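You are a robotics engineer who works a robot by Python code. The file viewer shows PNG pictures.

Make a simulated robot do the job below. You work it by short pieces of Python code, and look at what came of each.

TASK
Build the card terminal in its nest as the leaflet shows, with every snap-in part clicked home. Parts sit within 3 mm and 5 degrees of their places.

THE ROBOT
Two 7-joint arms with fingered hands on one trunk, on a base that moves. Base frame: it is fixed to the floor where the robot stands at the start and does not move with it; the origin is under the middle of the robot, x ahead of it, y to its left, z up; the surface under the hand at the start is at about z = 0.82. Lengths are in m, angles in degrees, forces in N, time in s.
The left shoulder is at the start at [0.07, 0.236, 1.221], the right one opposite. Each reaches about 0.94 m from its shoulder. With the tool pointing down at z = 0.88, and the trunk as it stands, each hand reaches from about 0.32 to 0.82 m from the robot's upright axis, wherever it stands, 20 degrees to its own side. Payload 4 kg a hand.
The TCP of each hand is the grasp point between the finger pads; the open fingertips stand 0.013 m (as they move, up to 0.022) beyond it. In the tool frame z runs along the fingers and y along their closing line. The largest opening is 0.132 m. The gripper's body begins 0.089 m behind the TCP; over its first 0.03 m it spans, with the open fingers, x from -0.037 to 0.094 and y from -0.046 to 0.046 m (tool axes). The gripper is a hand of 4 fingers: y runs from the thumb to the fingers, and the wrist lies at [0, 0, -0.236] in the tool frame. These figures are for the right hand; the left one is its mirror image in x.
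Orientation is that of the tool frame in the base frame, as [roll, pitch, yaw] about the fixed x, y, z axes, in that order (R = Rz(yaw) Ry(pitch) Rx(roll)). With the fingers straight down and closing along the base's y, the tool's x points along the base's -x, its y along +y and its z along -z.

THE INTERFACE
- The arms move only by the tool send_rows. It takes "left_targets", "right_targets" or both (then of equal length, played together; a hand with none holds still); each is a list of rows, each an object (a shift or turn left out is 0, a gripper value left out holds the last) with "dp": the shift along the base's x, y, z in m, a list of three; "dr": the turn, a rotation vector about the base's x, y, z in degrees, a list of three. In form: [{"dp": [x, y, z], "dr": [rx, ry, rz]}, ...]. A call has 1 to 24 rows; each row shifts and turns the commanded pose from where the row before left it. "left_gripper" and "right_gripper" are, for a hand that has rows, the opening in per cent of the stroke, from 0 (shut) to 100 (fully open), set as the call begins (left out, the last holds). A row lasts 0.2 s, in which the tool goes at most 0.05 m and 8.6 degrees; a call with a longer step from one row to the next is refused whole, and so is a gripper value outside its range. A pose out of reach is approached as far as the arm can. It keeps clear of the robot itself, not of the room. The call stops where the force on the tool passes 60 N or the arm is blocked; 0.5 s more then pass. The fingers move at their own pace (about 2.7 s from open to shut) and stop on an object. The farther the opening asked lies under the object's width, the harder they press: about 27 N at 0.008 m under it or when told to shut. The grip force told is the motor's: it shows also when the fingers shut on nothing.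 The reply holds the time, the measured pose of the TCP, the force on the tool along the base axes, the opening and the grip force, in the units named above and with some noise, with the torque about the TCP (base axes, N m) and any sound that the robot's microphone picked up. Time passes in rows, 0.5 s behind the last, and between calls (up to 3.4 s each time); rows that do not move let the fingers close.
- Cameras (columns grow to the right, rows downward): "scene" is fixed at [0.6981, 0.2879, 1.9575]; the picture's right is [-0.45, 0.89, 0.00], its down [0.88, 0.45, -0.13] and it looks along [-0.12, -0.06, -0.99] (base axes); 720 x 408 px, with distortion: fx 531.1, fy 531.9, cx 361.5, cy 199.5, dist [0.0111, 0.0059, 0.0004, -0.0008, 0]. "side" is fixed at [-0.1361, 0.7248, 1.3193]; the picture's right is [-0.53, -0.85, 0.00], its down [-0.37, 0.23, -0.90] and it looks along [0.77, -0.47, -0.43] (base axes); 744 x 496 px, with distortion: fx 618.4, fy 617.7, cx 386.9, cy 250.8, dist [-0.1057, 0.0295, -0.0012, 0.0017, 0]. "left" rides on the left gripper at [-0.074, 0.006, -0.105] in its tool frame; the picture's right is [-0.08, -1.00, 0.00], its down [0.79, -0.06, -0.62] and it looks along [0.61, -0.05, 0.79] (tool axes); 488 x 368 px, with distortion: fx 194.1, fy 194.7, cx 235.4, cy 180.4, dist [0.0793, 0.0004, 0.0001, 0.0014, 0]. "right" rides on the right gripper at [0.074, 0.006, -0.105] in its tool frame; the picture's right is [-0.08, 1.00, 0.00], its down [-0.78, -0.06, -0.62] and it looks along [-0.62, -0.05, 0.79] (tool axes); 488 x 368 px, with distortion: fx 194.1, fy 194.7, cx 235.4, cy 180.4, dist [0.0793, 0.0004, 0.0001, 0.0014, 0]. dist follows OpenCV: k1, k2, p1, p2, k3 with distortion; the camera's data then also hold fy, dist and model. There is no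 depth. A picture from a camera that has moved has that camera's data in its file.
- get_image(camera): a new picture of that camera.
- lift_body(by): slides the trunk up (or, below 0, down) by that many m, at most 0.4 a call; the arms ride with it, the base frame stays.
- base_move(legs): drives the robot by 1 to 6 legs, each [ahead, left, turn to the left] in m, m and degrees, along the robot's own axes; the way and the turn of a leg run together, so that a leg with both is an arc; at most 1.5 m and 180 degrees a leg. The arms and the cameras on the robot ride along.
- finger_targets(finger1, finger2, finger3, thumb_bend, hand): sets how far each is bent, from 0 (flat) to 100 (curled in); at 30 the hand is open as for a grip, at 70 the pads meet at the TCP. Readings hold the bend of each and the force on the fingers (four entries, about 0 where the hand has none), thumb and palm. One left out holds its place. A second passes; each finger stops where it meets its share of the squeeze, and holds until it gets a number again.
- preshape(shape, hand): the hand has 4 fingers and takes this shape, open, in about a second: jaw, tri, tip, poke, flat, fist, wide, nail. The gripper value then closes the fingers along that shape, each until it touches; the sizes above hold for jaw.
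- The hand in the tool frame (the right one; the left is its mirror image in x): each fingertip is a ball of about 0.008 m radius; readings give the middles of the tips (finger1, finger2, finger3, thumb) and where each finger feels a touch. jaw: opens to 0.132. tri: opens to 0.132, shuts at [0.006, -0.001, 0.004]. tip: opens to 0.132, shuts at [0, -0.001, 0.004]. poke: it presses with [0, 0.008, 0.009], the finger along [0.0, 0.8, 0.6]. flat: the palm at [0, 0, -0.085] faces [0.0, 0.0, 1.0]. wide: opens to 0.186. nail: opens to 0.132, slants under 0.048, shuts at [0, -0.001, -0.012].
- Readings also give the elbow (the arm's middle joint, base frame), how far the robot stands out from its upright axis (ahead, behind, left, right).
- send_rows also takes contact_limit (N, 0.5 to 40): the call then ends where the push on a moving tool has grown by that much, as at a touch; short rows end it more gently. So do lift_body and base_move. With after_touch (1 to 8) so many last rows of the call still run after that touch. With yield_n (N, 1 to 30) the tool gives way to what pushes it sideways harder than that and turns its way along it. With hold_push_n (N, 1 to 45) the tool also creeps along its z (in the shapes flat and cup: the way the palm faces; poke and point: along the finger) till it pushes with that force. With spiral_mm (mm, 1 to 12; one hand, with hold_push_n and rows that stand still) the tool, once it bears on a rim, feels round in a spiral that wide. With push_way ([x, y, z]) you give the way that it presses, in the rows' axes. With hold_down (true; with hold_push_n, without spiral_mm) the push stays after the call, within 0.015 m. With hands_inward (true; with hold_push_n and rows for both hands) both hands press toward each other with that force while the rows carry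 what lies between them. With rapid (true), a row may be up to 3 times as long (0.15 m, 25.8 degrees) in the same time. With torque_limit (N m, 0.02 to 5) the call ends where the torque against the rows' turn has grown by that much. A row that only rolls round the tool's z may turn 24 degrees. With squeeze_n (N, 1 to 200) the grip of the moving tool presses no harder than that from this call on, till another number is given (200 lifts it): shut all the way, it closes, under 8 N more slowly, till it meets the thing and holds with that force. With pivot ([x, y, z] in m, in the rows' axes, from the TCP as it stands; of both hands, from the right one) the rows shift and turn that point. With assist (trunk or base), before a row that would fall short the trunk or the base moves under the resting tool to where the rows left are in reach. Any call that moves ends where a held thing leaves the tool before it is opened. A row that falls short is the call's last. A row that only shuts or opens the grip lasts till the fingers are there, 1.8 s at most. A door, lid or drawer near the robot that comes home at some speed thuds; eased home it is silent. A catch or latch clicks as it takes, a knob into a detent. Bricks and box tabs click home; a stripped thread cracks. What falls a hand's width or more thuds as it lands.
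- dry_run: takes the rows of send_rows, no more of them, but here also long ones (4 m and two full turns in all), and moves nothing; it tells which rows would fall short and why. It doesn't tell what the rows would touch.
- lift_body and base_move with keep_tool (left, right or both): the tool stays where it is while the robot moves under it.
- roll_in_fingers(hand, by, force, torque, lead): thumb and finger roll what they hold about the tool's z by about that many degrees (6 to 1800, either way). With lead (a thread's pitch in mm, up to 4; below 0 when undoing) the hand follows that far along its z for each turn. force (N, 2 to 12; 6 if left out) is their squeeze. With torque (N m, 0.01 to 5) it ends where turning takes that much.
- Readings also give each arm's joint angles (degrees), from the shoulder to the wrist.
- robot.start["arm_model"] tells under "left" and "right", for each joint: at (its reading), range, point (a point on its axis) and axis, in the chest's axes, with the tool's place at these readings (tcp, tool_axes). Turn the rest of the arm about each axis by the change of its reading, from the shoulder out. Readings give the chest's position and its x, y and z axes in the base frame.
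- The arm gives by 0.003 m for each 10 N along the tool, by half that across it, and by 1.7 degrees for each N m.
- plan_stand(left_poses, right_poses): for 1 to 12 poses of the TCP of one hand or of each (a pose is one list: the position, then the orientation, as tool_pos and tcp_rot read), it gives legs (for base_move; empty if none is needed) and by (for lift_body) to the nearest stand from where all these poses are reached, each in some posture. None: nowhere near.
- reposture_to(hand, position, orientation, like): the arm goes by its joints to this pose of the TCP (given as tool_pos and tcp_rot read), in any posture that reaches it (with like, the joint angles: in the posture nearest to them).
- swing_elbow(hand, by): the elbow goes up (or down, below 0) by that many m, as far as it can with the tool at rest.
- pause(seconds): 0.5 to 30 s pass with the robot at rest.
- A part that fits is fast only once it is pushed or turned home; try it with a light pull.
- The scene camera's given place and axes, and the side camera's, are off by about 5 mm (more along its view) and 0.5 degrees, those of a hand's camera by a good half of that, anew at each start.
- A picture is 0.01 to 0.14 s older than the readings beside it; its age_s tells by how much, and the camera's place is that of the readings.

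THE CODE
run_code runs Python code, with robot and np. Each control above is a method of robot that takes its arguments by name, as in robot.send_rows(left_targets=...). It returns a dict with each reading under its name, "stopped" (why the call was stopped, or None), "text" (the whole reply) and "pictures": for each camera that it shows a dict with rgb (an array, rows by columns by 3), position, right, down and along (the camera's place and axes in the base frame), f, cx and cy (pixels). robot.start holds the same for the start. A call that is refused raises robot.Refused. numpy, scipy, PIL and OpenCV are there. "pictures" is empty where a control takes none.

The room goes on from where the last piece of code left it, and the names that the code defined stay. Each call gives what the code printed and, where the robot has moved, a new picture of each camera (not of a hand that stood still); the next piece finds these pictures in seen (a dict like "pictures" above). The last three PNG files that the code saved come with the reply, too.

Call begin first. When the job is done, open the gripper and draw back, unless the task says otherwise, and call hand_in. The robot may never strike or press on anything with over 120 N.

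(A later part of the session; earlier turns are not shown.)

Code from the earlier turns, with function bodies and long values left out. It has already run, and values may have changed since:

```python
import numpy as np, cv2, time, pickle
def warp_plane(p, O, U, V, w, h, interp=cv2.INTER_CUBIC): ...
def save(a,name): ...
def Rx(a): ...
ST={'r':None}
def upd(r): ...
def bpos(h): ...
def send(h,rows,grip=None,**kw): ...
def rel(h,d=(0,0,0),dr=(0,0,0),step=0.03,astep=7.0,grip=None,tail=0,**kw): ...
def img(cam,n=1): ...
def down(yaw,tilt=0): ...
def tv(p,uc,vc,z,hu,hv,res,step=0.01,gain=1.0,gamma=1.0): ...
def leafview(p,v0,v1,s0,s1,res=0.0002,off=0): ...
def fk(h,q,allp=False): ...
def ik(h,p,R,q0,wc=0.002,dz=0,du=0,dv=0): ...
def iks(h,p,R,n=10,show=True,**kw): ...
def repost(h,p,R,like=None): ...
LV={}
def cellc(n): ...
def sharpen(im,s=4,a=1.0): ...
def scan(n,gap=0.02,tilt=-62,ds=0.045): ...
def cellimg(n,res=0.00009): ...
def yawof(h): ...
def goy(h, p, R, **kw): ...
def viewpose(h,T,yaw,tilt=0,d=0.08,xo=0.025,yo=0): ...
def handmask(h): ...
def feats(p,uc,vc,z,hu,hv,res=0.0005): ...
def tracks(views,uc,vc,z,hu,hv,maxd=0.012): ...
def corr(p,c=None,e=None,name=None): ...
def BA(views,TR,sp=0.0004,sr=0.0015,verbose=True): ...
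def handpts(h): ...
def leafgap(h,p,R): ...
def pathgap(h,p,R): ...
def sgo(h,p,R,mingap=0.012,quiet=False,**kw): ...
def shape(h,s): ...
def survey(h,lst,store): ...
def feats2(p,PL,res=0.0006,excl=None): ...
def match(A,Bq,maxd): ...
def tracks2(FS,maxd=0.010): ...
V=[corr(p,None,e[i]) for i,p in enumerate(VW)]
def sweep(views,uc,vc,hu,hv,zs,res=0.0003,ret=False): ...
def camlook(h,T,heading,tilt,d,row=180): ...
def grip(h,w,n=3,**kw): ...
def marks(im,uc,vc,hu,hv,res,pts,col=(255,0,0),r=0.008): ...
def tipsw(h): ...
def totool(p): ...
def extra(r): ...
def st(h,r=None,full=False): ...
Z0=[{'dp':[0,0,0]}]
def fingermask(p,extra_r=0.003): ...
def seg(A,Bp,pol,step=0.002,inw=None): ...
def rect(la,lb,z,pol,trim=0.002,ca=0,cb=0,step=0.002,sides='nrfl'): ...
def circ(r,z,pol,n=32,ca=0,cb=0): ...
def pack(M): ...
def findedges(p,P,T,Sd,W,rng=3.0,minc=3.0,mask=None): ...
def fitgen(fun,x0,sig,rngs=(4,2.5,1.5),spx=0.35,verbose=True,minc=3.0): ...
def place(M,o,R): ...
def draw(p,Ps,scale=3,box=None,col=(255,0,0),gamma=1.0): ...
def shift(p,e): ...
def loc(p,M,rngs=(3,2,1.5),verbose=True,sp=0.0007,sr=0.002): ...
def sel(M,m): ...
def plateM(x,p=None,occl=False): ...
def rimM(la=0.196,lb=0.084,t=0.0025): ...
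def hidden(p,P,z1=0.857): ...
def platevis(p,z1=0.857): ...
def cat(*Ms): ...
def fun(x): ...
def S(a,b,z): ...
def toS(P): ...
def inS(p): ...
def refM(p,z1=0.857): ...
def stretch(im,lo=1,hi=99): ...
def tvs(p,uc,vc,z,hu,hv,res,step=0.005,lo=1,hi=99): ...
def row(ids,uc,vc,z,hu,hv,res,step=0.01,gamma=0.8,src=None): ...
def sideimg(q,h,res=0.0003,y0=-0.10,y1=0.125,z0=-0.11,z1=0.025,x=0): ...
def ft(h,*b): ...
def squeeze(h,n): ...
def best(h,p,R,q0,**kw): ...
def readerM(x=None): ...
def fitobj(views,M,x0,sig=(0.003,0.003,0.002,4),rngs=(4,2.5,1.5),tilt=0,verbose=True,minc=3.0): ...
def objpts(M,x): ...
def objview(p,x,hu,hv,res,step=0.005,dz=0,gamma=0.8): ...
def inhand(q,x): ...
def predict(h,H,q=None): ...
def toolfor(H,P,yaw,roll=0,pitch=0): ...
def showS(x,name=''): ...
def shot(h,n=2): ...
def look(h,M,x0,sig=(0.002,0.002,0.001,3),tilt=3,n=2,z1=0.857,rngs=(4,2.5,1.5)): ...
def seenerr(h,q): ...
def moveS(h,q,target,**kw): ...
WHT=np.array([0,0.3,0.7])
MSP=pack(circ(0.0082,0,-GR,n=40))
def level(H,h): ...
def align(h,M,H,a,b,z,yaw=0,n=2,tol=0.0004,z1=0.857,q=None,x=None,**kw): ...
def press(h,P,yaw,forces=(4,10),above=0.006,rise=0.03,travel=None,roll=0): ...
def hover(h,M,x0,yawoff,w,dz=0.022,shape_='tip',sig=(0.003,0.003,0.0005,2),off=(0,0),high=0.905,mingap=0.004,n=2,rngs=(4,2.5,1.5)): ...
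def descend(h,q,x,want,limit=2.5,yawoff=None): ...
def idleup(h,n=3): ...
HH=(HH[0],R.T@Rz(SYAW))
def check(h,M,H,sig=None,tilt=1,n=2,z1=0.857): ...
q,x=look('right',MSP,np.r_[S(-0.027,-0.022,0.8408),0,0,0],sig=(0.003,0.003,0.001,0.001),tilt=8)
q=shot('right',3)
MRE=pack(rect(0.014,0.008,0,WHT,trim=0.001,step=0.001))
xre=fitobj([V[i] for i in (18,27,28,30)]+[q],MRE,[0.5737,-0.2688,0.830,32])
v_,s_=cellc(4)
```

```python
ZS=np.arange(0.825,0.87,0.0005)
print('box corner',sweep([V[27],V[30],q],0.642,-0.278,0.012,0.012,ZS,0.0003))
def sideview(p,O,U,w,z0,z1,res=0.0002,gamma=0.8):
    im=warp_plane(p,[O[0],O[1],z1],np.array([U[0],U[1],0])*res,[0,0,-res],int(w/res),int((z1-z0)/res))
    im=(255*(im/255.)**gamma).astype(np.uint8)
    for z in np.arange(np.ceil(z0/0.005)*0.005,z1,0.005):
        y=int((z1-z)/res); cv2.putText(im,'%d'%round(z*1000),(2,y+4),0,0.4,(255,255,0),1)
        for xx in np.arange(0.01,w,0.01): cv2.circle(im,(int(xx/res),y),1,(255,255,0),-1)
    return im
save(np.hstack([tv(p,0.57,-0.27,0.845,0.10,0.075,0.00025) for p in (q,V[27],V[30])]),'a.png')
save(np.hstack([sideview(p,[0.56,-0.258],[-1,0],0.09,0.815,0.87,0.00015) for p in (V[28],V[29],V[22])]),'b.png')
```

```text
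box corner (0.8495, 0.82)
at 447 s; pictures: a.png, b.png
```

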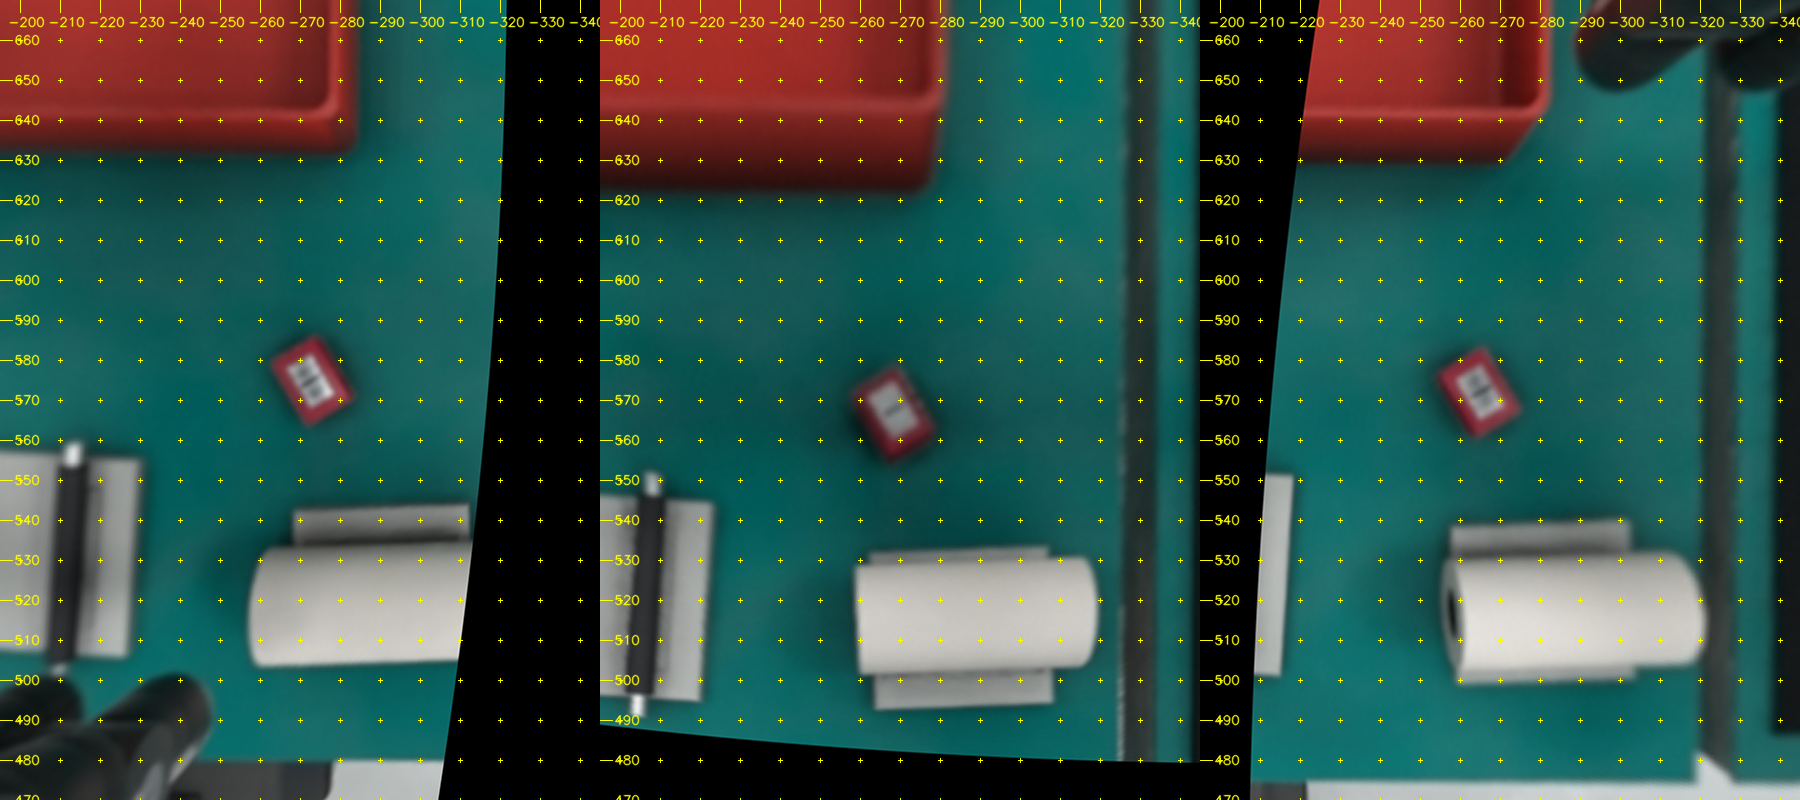

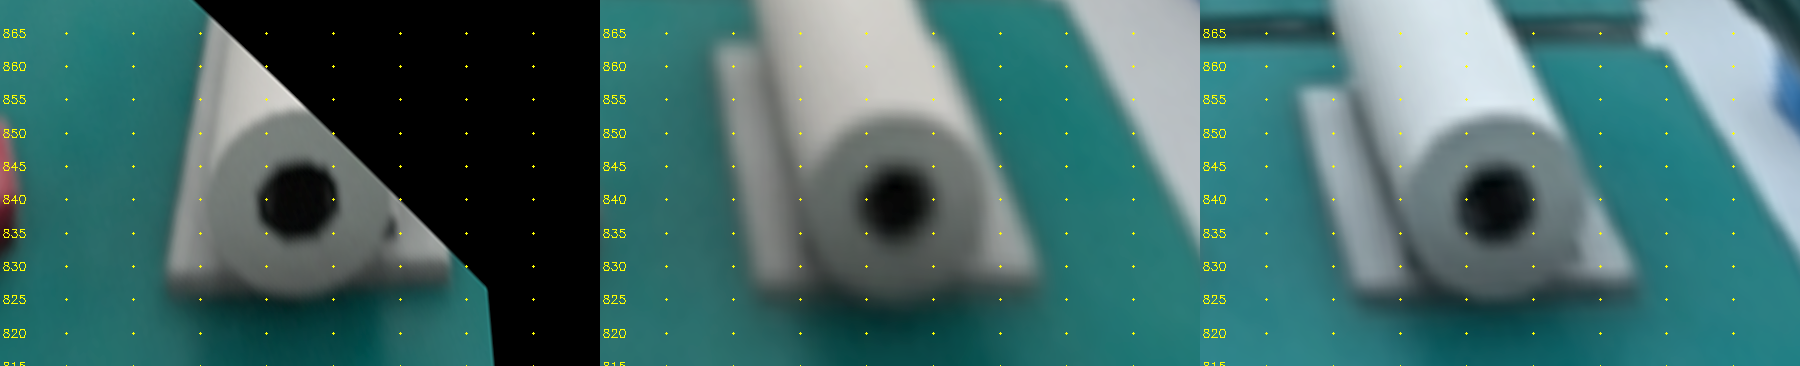

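```python
def hover(h,M,x0,yawoff,w,dz=0.022,shape_='tip',sig=(0.003,0.003,0.0005,2),off=(0,0),high=0.905,mingap=0.004,n=2,rngs=(4,2.5,1.5),roll=0):
    R=down(x0[3]+yawoff)@Rx(roll); o=down(x0[3]+yawoff)@np.array([off[0],off[1],0])
    if shape_: shape(h,shape_)
    grip(h,w,n=2)
    sgo(h,[x0[0]-o[0],x0[1]-o[1],high],R,astep=8,quiet=True,mingap=mingap)
    sgo(h,[x0[0]-o[0],x0[1]-o[1],x0[2]+dz],R,step=0.015,mingap=mingap)
    q=shot(h,n); x=fitobj([q],M,x0[:4],sig=sig,rngs=rngs); print('   part in tool',(inhand(q,x)[0]*1000).round(2),'tips',(q['tips']*1000).round(1).tolist())
    return q,x
RED=np.array([0.8,-0.5,-0.3])
MRE=pack(rect(0.0132,0.0082,0,WHT,trim=0.001,step=0.001))
xre=fitobj([V[i] for i in (18,27,28,30)]+[q],MRE,[0.5739,-0.2688,0.830,32])
sgo('right',[0.58,-0.25,0.92],down(190),astep=8,quiet=True)
q,x=hover('right',MRE,xre,90,0.030,roll=-5,high=0.92,dz=0.024,sig=(0.003,0.003,0.0005,0.5))
save(draw(q,objpts(MRE,x),4,(100,60,400,260)),'a.png')
```

```text
fit n 178 inl 0.92 med 0.31
  obj mm [ 573.78 -268.87  830.09] yaw,roll,pitch [30.52 -0.    0.  ] sd [0.09 0.09 0.15] [1.15 0.   0.  ]
R t 456.8 uvz [ 574.9 -269.5  854.8] rpy [175.2  -0.1 120.5] F [-1.3  0.  -0.7] w 0.0295 g 0.0  
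  fit n 38 inl 1.00 med 0.23
  obj mm [ 573.   -268.9   830.21] yaw,roll,pitch [30.51 -0.   -0.  ] sd [0.21 0.28 0.49] [0.48 0.   0.  ]
   part in tool [ 0.7  -2.94 24.11] tips [[23.3, 99.1, -9.3], [0.0, 22.7, 5.2], [-22.9, 103.0, -12.0], [0.1, -24.9, 3.1]]
at 457 s; pictures: scene, right, side, a.png
```

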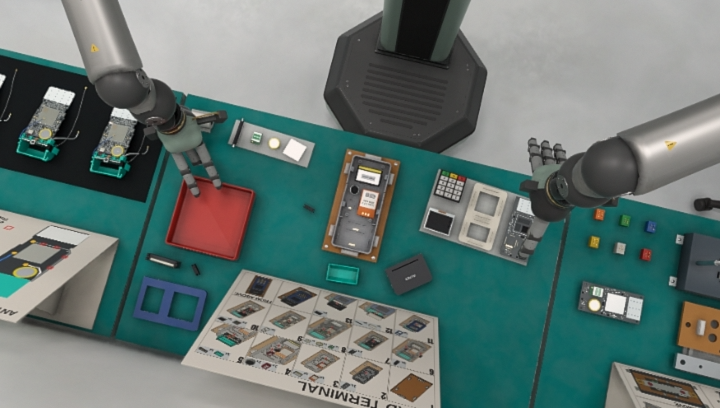

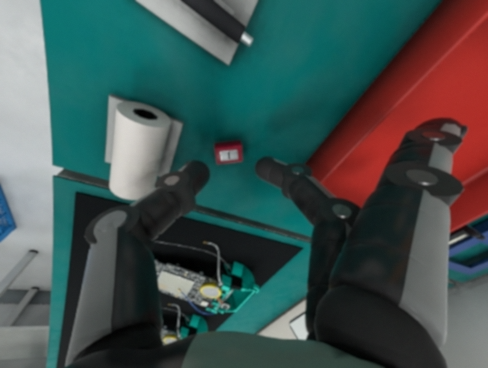

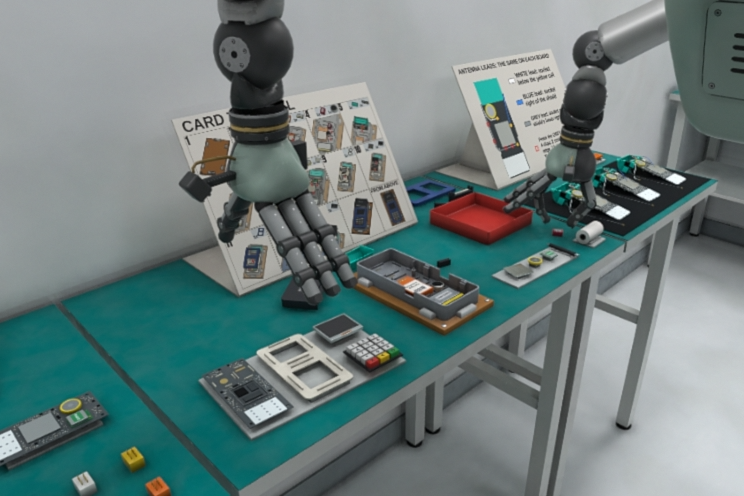

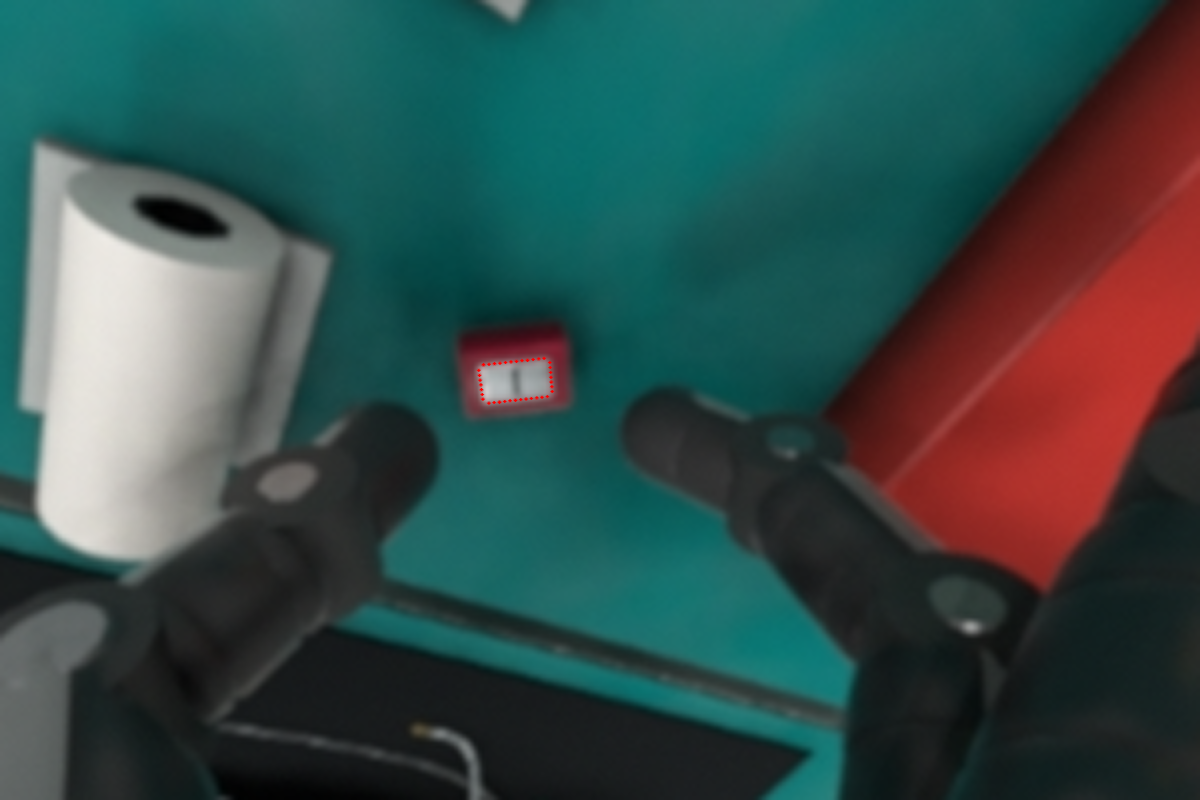

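```python
descend('right',q,x,[0,-0.0008,0.005],limit=2)
send('right',Z0*4,hold_push_n=1.2,squeeze_n=5); st('right',full=True); print(ST['r'].get('right_touch'))
q=shot('right',1); x=fitobj([q],MRE,x[:4],sig=(0.003,0.003,0.0005,0.5),verbose=False); print('part in tool',inhand(q,x)[0]*1000)
def pinch(h,b=72,n=4,fmin=3):
    for i in range(n):
        upd(robot.finger_targets(finger1=0,finger2=b,finger3=0,thumb_bend=b,hand=h))
        ff=ST['r'][h+'_finger forces']; print('   ',ST['r'][h+'_bend'],ff)
        if ff[1]>fmin and ff[4]>fmin: break
    st(h,full=True); print('   touch',ST['r'].get(h+'_touch'))
pinch('right')
q=shot('right',2); x=fitobj([q],MRE,x[:4],sig=(0.003,0.003,0.0005,2),verbose=False,tilt=2); HH=inhand(q,x); print('part in tool',HH[0]*1000,x)
save(draw(q,objpts(MRE,x),5,(150,110,320,230),gamma=0.7),'a.png')
```

```text
R t 459.9 uvz [ 573.8 -268.2  836.6] rpy [175.2   0.  120.5] F [-0.8 -0.1  0.8] w 0.0294 g 0.0 STOP: stopped in row 7 (right hand): the force on the tool changed by as much as was asked; the comma 
R t 460.9 uvz [ 573.8 -268.1  836.8] rpy [175.1   0.1 120.5] F [0.3 0.3 2.4] w 0.0287 g 0.1  
   q [68.9, 61.2, -103.0, 89.8, -53.3, -9.7, 85.5] ff [0.0, 0.1, 0.1, 0.0, 1.3, 0.0] tips [[23.3, 103.5, -12.1], [0.0, 22.7, 5.2], [-22.9, 103.0, -12.0], [-0.2, -24.1, 4.0]] T [-0.01, 0.0, 0.01]
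[None, None, None, [0.0019, -0.0274, 0.0144]]
part in tool [-0.5262 -1.2311  6.7488]
    [3.0, 65.0, 0.0, 63.0] [0.0, 0.0, 0.1, 0.0, 1.5, 0.0]
    [0.0, 67.0, 0.0, 64.0] [0.1, 1.4, 0.0, 0.0, 3.8, 0.0]
    [0.0, 67.0, 0.0, 65.0] [0.0, 2.0, 0.0, 0.0, 4.4, 0.0]
    [0.0, 67.0, 0.0, 66.0] [0.0, 2.7, 0.1, 0.0, 5.7, 0.1]
R t 465.4 uvz [ 573.  -268.6  837.4] rpy [175.1   0.1 120.5] F [-1.4 -0.2  4.1] w 0.1113 g 4.3  
   q [69.0, 61.2, -103.0, 89.9, -53.4, -9.7, 85.6] ff [0.0, 2.7, 0.1, 0.0, 5.7, 0.1] tips [[22.3, 103.3, -11.7], [0.0, 11.3, 3.9], [-23.1, 105.3, -14.0], [0.5, -20.3, 4.9]] T [-0.05, 0.03, 0.05]
   touch [None, [-0.0001, 0.0082, 0.0086], None, [-0.0002, -0.0167, 0.0107]]
part in tool [-0.2776  0.1632  7.3269] [ 0.5739 -0.269   0.8304 30.626  -0.9474  0.1018]
at 465 s; pictures: scene, right, side, a.png
```

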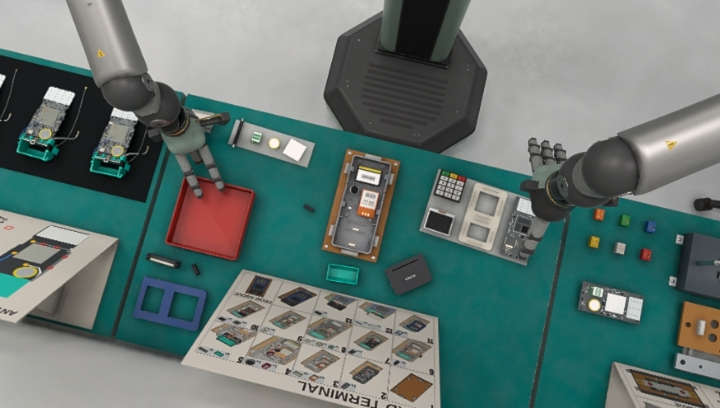

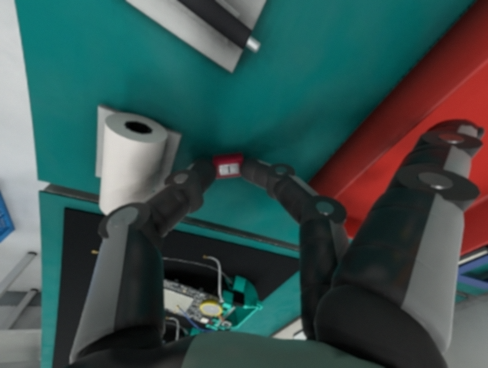

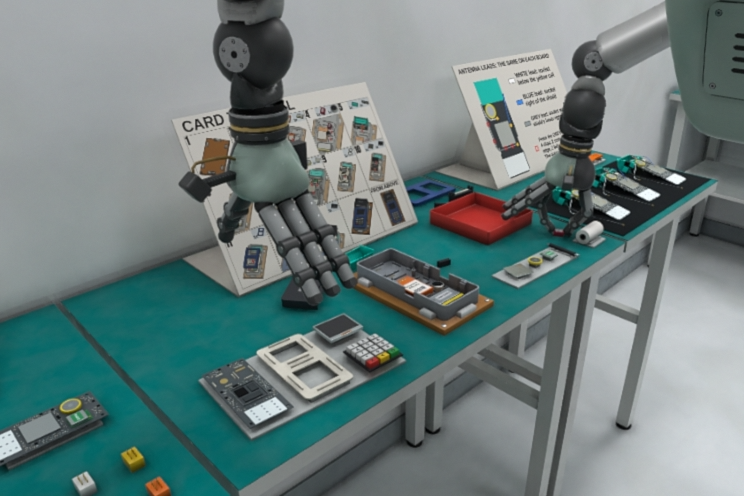

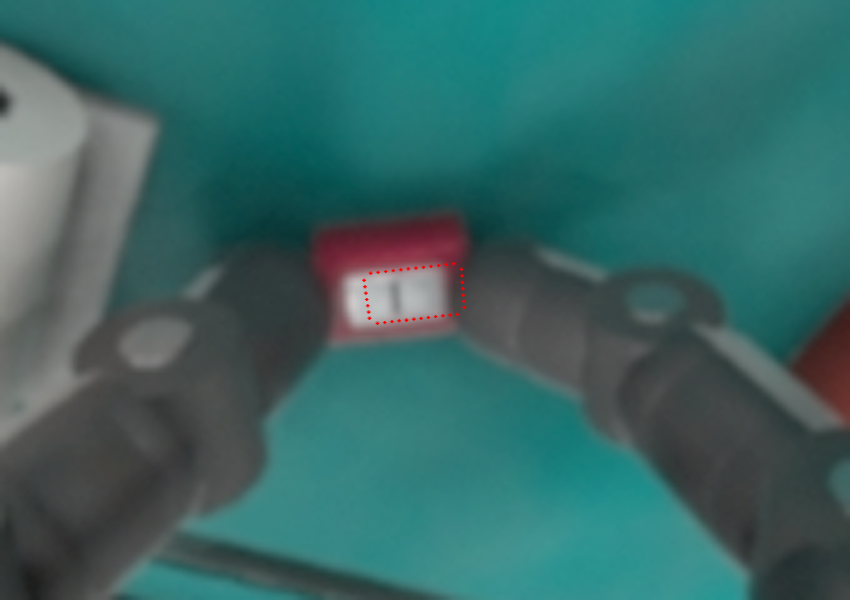

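```python
rel('right',[0,0,0.0005]); st('right')
rel('right',[0.008,0.003,0],(0,0,-26),step=0.001,astep=2.5,contact_limit=4); st('right',full=True)
grip('right',0.030,n=4); st('right',full=True)
rel('right',[0,0,0.018],step=0.004)
p=bpos('right'); sgo('right',p,down(95),step=0.01)
q=shot('right',2); save(tv(q,0.58,-0.266,0.830,0.025,0.025,0.0001,0.005),'a.png')
```

```text
R t 466.1 uvz [ 574.4 -270.6  838.5] rpy [175.1   0.  120.5] F [-0.4 -0.5  2.6] w 0.1112 g 3.3  
R t 468.7 uvz [ 580.  -266.5  837.3] rpy [175.4   0.1  94.8] F [-0.5 -0.6  3.5] w 0.1112 g 3.8  
   q [65.8, 60.0, -97.9, 89.3, -56.3, -13.4, 111.2] ff [0.1, 3.0, 0.0, 0.0, 5.2, 0.1] tips [[22.3, 103.3, -11.7], [0.0, 11.3, 3.9], [-23.1, 105.3, -14.0], [0.5, -20.3, 4.9]] T [0.01, 0.01, 0.0]
R t 469.9 uvz [ 580.9 -266.6  836.5] rpy [175.4   0.1  94.8] F [0.3 0.2 0.2] w 0.0327 g 0.0  
   q [65.8, 60.0, -97.9, 89.3, -56.1, -13.4, 111.2] ff [0.0, 0.0, 0.1, 0.0, 0.5, 0.0] tips [[22.5, 103.0, -13.2], [0.0, 22.3, 5.7], [-22.6, 104.4, -12.9], [0.1, -28.0, 4.2]] T [0.04, -0.03, -0.01]
R t 472.1 uvz [ 580.8 -266.3  855.5] rpy [179.7  -0.1  94.8] F [ 0.6  0.2 -0.4] w 0.0302 g 0.1
at 472 s; pictures: scene, right, side, a.png
```

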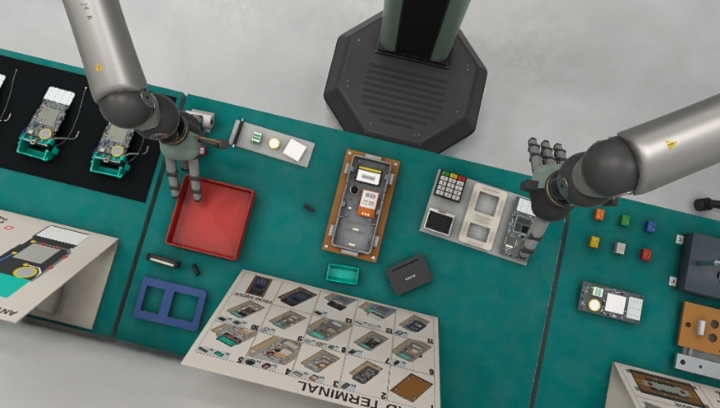

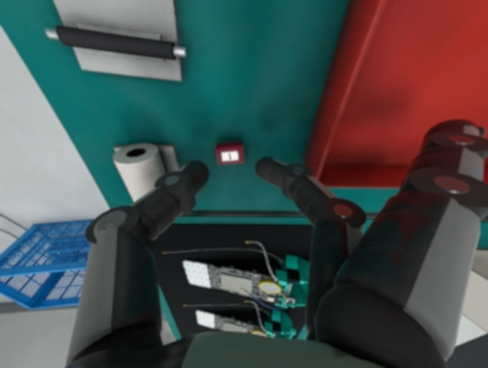

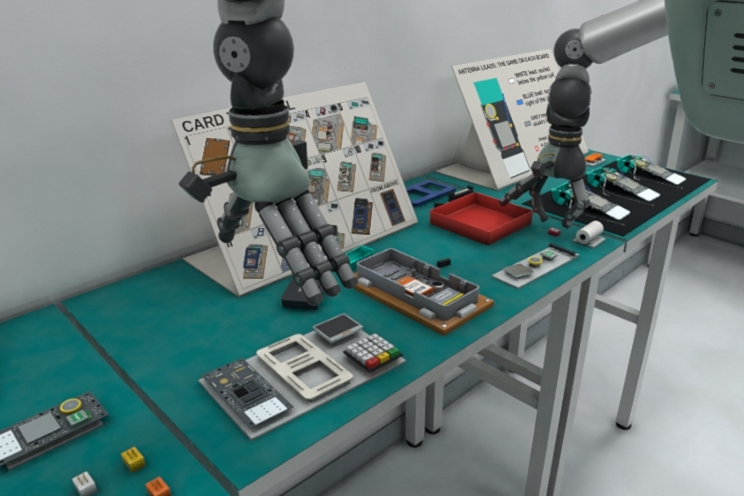

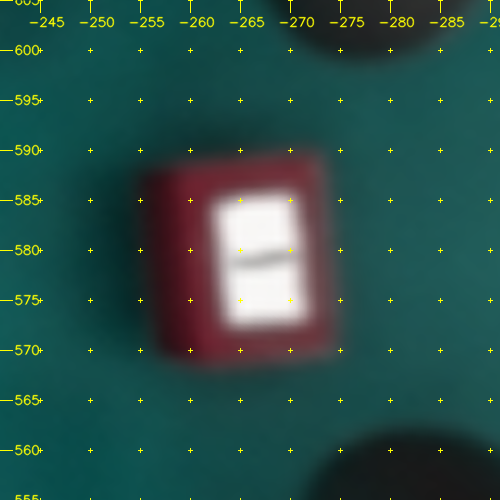

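```python
x=fitobj([q],MRE,[0.5792,-0.267,0.830,6],sig=(0.002,0.002,0.0005,3))
q,x=hover('right',MRE,x,98,0.029,shape_=None,high=0.856,dz=0.024,sig=(0.002,0.002,0.0005,1))
descend('right',q,x,[0,-0.001,0.0055],limit=2)
send('right',Z0*4,hold_push_n=2); st('right',full=True); print(ST['r'].get('right_touch'))
q=shot('right',1); x=fitobj([q],MRE,x[:4],sig=(0.002,0.002,0.0005,1),verbose=False); print('part in tool',inhand(q,x)[0]*1000)
pinch('right')
q=shot('right',2); x=fitobj([q],MRE,x[:4],sig=(0.002,0.002,0.0005,4),verbose=False,tilt=2,rngs=(2.5,2,1.5)); HH=inhand(q,x); print('part in tool',HH[0]*1000,x)
save(draw(q,objpts(MRE,x),5,(150,110,320,230),gamma=0.7),'a.png')
```

```text
fit n 38 inl 0.97 med 0.12
  obj mm [ 579.12 -267.05  829.93] yaw,roll,pitch [ 5.84  0.   -0.  ] sd [0.2  0.31 0.49] [1.63 0.   0.  ]
R t 474.1 uvz [ 579.  -267.3  853.7] rpy [-179.8   -0.1  103.9] F [0.5 0.8 1.2] w 0.0296 g 0.1  
  fit n 38 inl 1.00 med 0.09
  obj mm [ 578.82 -266.95  829.87] yaw,roll,pitch [ 5.86 -0.    0.  ] sd [0.19 0.31 0.49] [0.88 0.   0.  ]
   part in tool [ 0.06 -1.02 23.7 ] tips [[22.5, 103.0, -13.2], [-0.1, 23.2, 4.6], [-23.0, 102.6, -12.8], [0.1, -24.0, 3.9]]
R t 476.6 uvz [ 580.  -267.9  836.7] rpy [-179.8   -0.1  103.9] F [0.3 0.  0.2] w 0.0296 g 0.0  
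R t 477.6 uvz [ 579.8 -266.6  834.7] rpy [-179.8   -0.1  103.9] F [0.3 0.3 2.4] w 0.0292 g 0.1  
   q [68.2, 56.2, -100.2, 84.2, -60.5, -9.1, 102.7] ff [0.1, 0.7, 0.0, 0.0, 1.4, 0.1] tips [[22.5, 103.0, -13.2], [-0.1, 23.2, 4.6], [-23.0, 102.6, -12.8], [0.1, -24.0, 3.9]] T [0.0, 0.0, -0.01]
[None, [-0.0006, 0.0214, 0.014], None, [-0.0008, -0.0268, 0.015]]
part in tool [-0.7989 -0.3299  5.1624]
    [0.0, 61.0, 0.0, 63.0] [0.1, 1.8, 0.1, 0.0, 3.1, 0.0]
    [0.0, 62.0, 0.0, 64.0] [0.0, 2.8, 0.0, 0.1, 2.6, 0.0]
    [0.0, 63.0, 0.0, 66.0] [0.0, 0.1, 0.0, 0.1, 6.9, 0.0]
    [0.0, 64.0, 0.0, 66.0] [0.0, 6.0, 0.0, 0.1, 3.1, 0.1]
R t 481.3 uvz [ 579.3 -267.5  834.2] rpy [-179.8   -0.1  103.7] F [-0.7 -0.9  3.5] w 0.1094 g 4.8  
   q [68.3, 56.2, -100.2, 84.3, -60.6, -9.2, 102.8] ff [0.0, 6.0, 0.0, 0.1, 3.1, 0.1] tips [[23.0, 104.2, -14.3], [0.3, 16.5, 6.5], [-23.1, 105.3, -14.4], [-0.2, -16.6, 4.4]] T [0.04, -0.03, 0.01]
   touch [None, [-0.0002, 0.0133, 0.0107], None, [-0.0011, -0.0108, 0.0067]]
part in tool [-0.8927  0.8571  5.0749] [ 0.5803 -0.2673  0.8298  7.7791 -0.0461  0.3457]
at 481 s; pictures: scene, right, side, a.png
```

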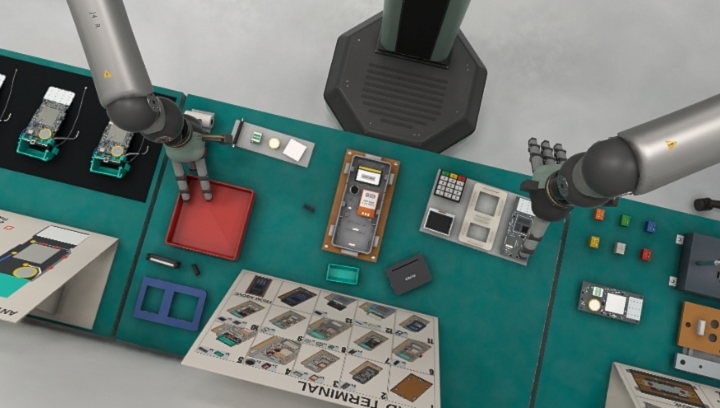

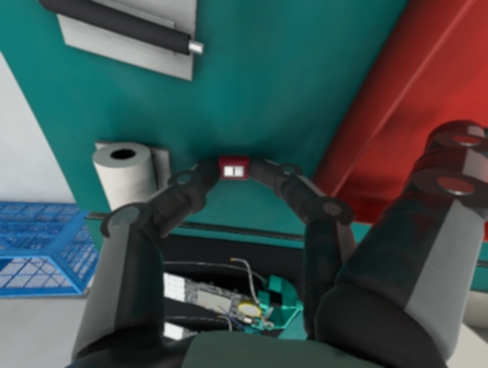

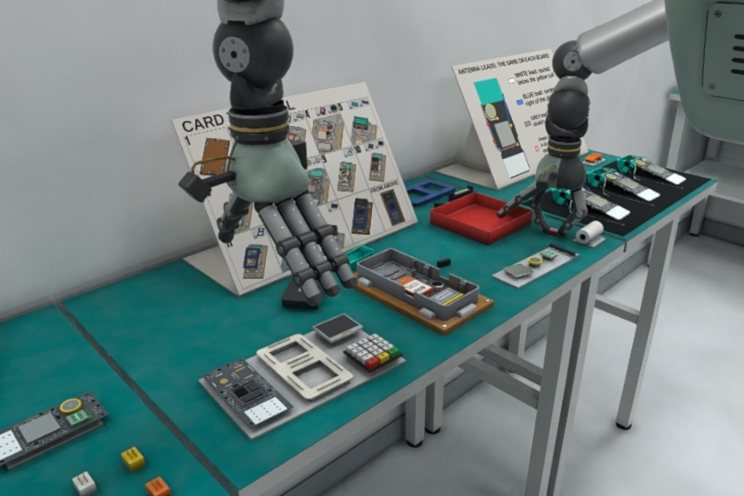

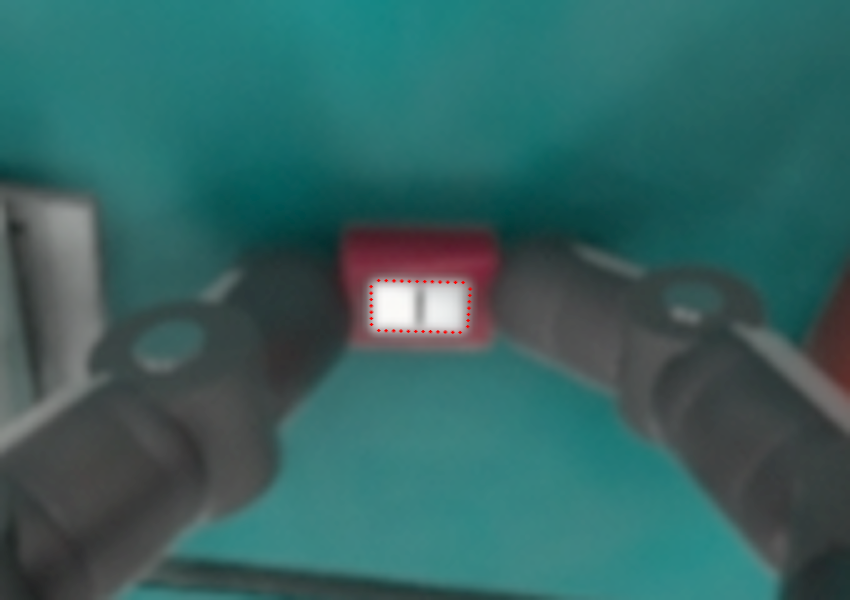

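```python
rel('right',[0,0,0.004],step=0.001); st('right',full=True); print(ST['r'].get('right_touch'))
pinch('right',n=2,fmin=3.5)
upd(robot.pause(seconds=2))
q=shot('right',2); x=fitobj([q],MRE,predict('right',HH,q),sig=(0.002,0.002,0.0005,4),verbose=False,tilt=4,rngs=(2.5,2,1.5)); print('part in tool',inhand(q,x)[0]*1000,x)
save(draw(q,objpts(MRE,x),5,(150,110,320,230),gamma=0.7),'a.png')
```

```text
R t 482.6 uvz [ 579.2 -266.5  837.6] rpy [-179.8   -0.1  103.7] F [0.2 0.7 0.2] w 0.1082 g 1.8  
   q [68.5, 56.6, -100.0, 85.0, -61.0, -9.3, 103.1] ff [0.0, 2.0, 0.0, 0.1, 2.1, 0.1] tips [[23.0, 104.2, -14.3], [-0.3, 20.0, 5.3], [-23.1, 105.3, -14.4], [-0.2, -16.1, 3.3]] T [0.0, -0.02, 0.01]
[None, [0.0011, 0.0124, 0.0076], None, [-0.0013, -0.0081, 0.0056]]
    [0.0, 63.0, 0.0, 68.0] [0.1, 2.3, 0.1, 0.0, 2.3, 0.0]
    [0.0, 61.0, 0.0, 68.0] [0.1, 3.8, 0.1, 0.0, 3.9, 0.0]
R t 484.4 uvz [ 579.1 -266.5  837.4] rpy [-179.8   -0.2  103.7] F [-0.7  0.1  0.4] w 0.1036 g 3.7  
   q [68.5, 56.6, -100.0, 84.9, -61.0, -9.2, 103.0] ff [0.1, 3.8, 0.1, 0.0, 3.9, 0.0] tips [[23.0, 104.2, -14.3], [0.2, 21.8, 6.7], [-23.1, 105.3, -14.4], [0.0, -10.6, 2.0]] T [-0.02, -0.02, 0.0]
   touch [None, [0.0018, 0.016, 0.008], None, [-0.0008, -0.0039, 0.0049]]
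part in tool [-0.6968  0.8704  5.0766] [ 0.58   -0.2661  0.8329  9.7124 -0.5612  1.7149]
at 486 s; pictures: scene, right, side, a.png
```

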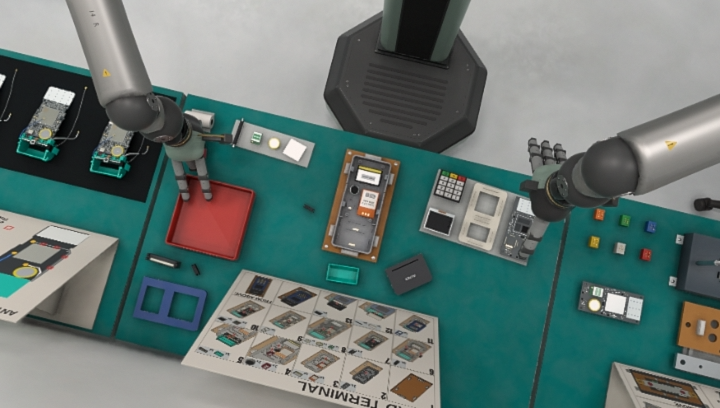

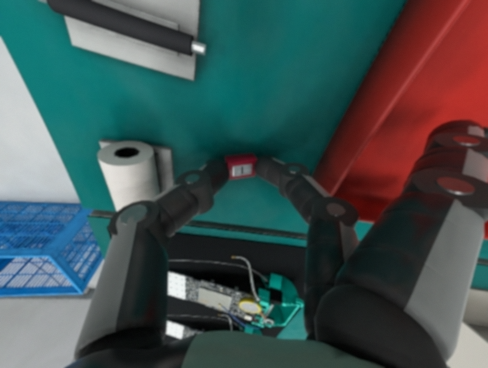

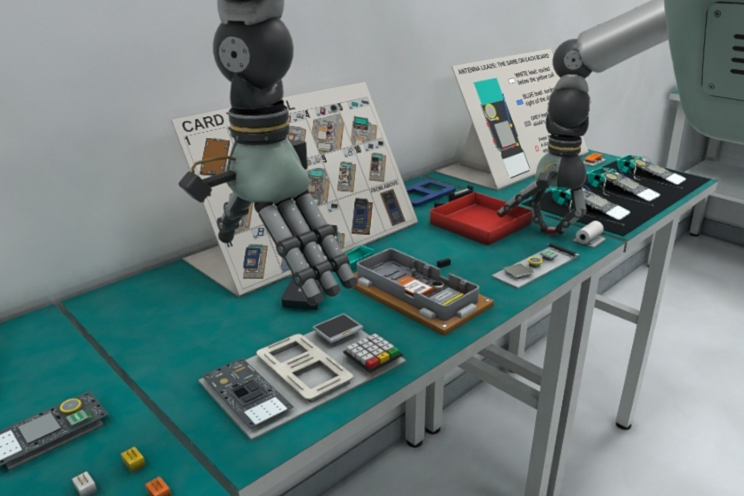

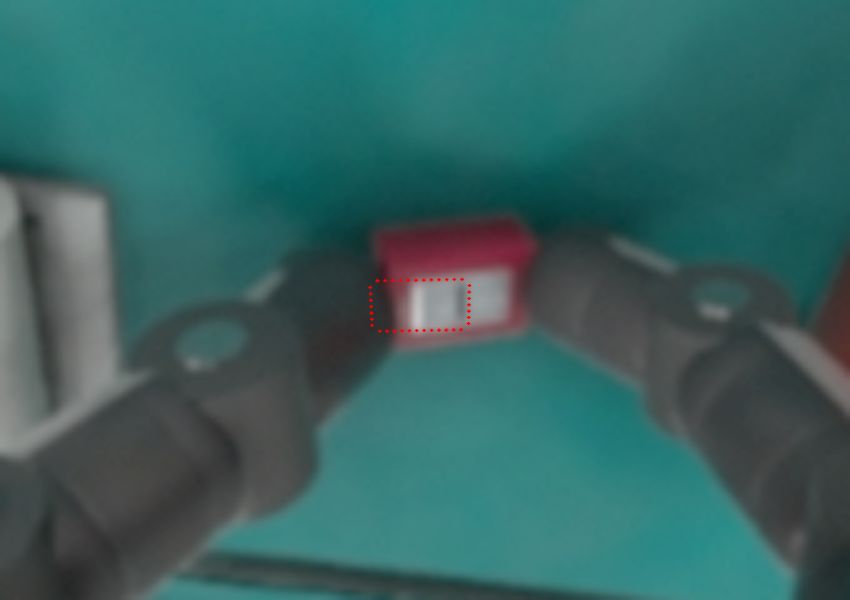

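```python
rel('right',[0,0.020,0.001],(0,0,-4),step=0.003); st('right')
rel('right',[0,0,-0.006],step=0.0007,contact_limit=1.8); st('right',full=True)
grip('right',0.032,n=4); st('right',full=True)
rel('right',[0,0,0.018],step=0.004); squeeze('right',200); grip('right',0.030)
q=shot('right',2); save(tv(q,0.58,-0.246,0.830,0.025,0.025,0.0001,0.005),'a.png')
```

```text
R t 488.1 uvz [ 579.5 -245.8  838.1] rpy [180.   -0.4 100. ] F [-0.3  0.2  0.3] w 0.1036 g 3.3  
R t 489.5 uvz [ 579.3 -246.3  837.2] rpy [180.   -0.4 100. ] F [0.5 0.9 0.8] w 0.1036 g 4.1 STOP: stopped in row 5 (right hand): the force on the tool changed by as much as was asked; the comma 
   q [67.6, 55.3, -98.7, 86.1, -61.7, -10.6, 108.9] ff [0.0, 4.0, 0.1, 0.0, 4.0, 0.0] tips [[23.0, 104.2, -14.3], [0.2, 21.8, 6.7], [-23.1, 105.3, -14.4], [0.0, -10.6, 2.0]] T [0.01, 0.0, 0.0]
R t 491.5 uvz [ 579.4 -246.4  837. ] rpy [180.   -0.4 100. ] F [-0.   0.4 -0.9] w 0.0319 g 0.1  
   q [67.6, 55.2, -98.7, 86.1, -61.7, -10.5, 108.9] ff [0.2, 0.0, 0.0, 0.1, 0.0, 0.0] tips [[22.8, 102.9, -13.5], [0.0, 24.3, 4.8], [-22.9, 103.0, -12.2], [0.1, -25.0, 3.0]] T [0.02, -0.01, -0.02]
at 494 s; pictures: scene, right, side, a.png
```

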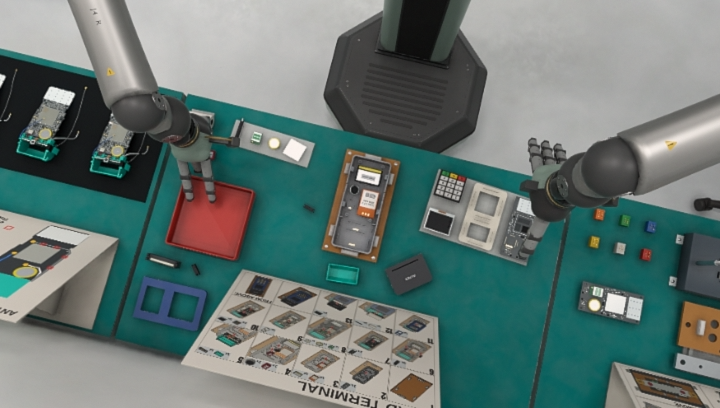

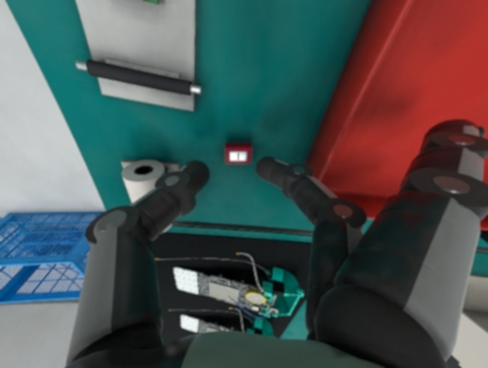

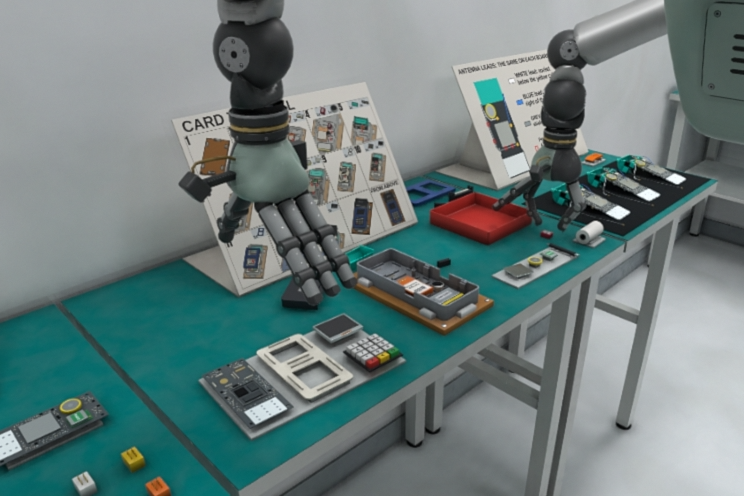

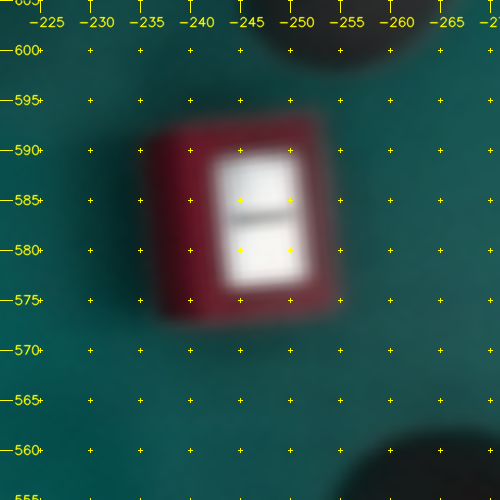

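```python
x=fitobj([q],MRE,[0.5832,-0.247,0.830,6],sig=(0.002,0.002,0.0005,3))
q,x=hover('right',MRE,x,90,0.027,shape_=None,high=0.856,dz=0.022,sig=(0.002,0.002,0.0005,1))
descend('right',q,x,[0,-0.001,0.0055],limit=2)
send('right',Z0*5,hold_push_n=2); st('right'); print(ST['r'].get('right_touch'))
q=shot('right',1); x=fitobj([q],MRE,x[:4],sig=(0.002,0.002,0.0005,1),verbose=False); print('part in tool',inhand(q,x)[0]*1000)
send('right',Z0*10,grip=0,squeeze_n=5,hold_push_n=2); st('right',full=True); print(ST['r'].get('right_touch'))
q=shot('right',2); x=fitobj([q],MRE,x[:4],sig=(0.002,0.002,0.0005,3),verbose=False,tilt=1,rngs=(2.5,2,1.5)); HH=inhand(q,x); print('part in tool',HH[0]*1000,x)
qa=q
rel('right',[0,0,0.004],step=0.001); st('right',full=True); print(ST['r'].get('right_touch'))
q=shot('right',2); x=fitobj([q],MRE,predict('right',HH,q),sig=(0.002,0.002,0.0005,3),verbose=False,tilt=4,rngs=(2.5,2,1.5)); print('part in tool',inhand(q,x)[0]*1000,x)
save(np.hstack([draw(qa,[],5,(150,110,320,230),gamma=0.7),draw(q,objpts(MRE,x),5,(150,110,320,230),gamma=0.7)]),'a.png')
```

```text
fit n 38 inl 1.00 med 0.11
  obj mm [ 583.07 -247.1   829.94] yaw,roll,pitch [ 6.07 -0.    0.  ] sd [0.17 0.31 0.49] [1.6 0.  0. ]
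R t 496.2 uvz [ 581.5 -249.4  851.9] rpy [-179.8    0.    96. ] F [ 1.2 -0.9 -0.1] w 0.0269 g 0.1  
  fit n 38 inl 0.82 med 0.10
  obj mm [ 582.96 -246.96  829.88] yaw,roll,pitch [ 5.93  0.   -0.  ] sd [0.19 0.32 0.49] [0.89 0.   0.  ]
   part in tool [ 1.06  1.34 21.6 ] tips [[23.6, 102.3, -11.8], [0.4, 21.4, 4.8], [-23.5, 100.0, -10.0], [0.8, -22.9, 4.6]]
R t 498.6 uvz [ 584.1 -246.8  835. ] rpy [-179.8    0.1   96. ] F [-0.5  0.5 -0.3] w 0.0269 g 0.1  
R t 499.9 uvz [ 584.1 -246.5  834.5] rpy [-179.8    0.    96.2] F [-0.5  0.   2.3] w 0.027 g 0.1  
[None, [0.0004, 0.0208, 0.0136], None, [-0.0003, -0.0257, 0.0144]]
part in tool [ 0.6329 -1.3351  4.3664]
R t 502.1 uvz [ 583.6 -246.7  834.7] rpy [179.9   0.   96. ] F [0.3 1.4 2.1] w 0.0162 g 5.1  
   q [66.5, 54.7, -97.2, 84.7, -62.0, -11.0, 112.0] ff [0.1, 4.8, 0.0, 0.1, 7.0, 0.1] tips [[22.3, 87.4, 0.4], [0.1, 16.5, 6.1], [-23.1, 86.2, 0.0], [-0.2, -17.8, 3.2]] T [0.0, 0.02, -0.02]
[None, [-0.0001, 0.01, 0.0049], None, [0.0004, -0.0132, 0.0081]]
part in tool [ 0.7559 -0.0064  4.6136] [ 0.5831 -0.246   0.8297  5.3347  0.2471 -0.0652]
R t 503.2 uvz [ 584.2 -247.3  837.7] rpy [179.7  -0.   96.1] F [-0.1 -0.5  0.8] w 0.0162 g 5.0  
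   q [66.7, 54.9, -97.0, 85.3, -62.4, -11.1, 112.2] ff [0.1, 4.7, 0.1, 0.0, 4.6, 0.1] tips [[22.3, 87.4, 0.4], [0.1, 16.5, 6.1], [-23.1, 86.2, 0.0], [-0.2, -17.8, 3.2]] T [0.01, -0.01, 0.01]
[None, [-0.0005, 0.0102, 0.0056], None, [0.0002, -0.0093, 0.0052]]
part in tool [ 0.7651 -0.0491  4.6255] [ 0.5838 -0.2459  0.8333  5.0468  1.1934 -0.8549]
at 503 s; pictures: scene, right, side, a.png
```

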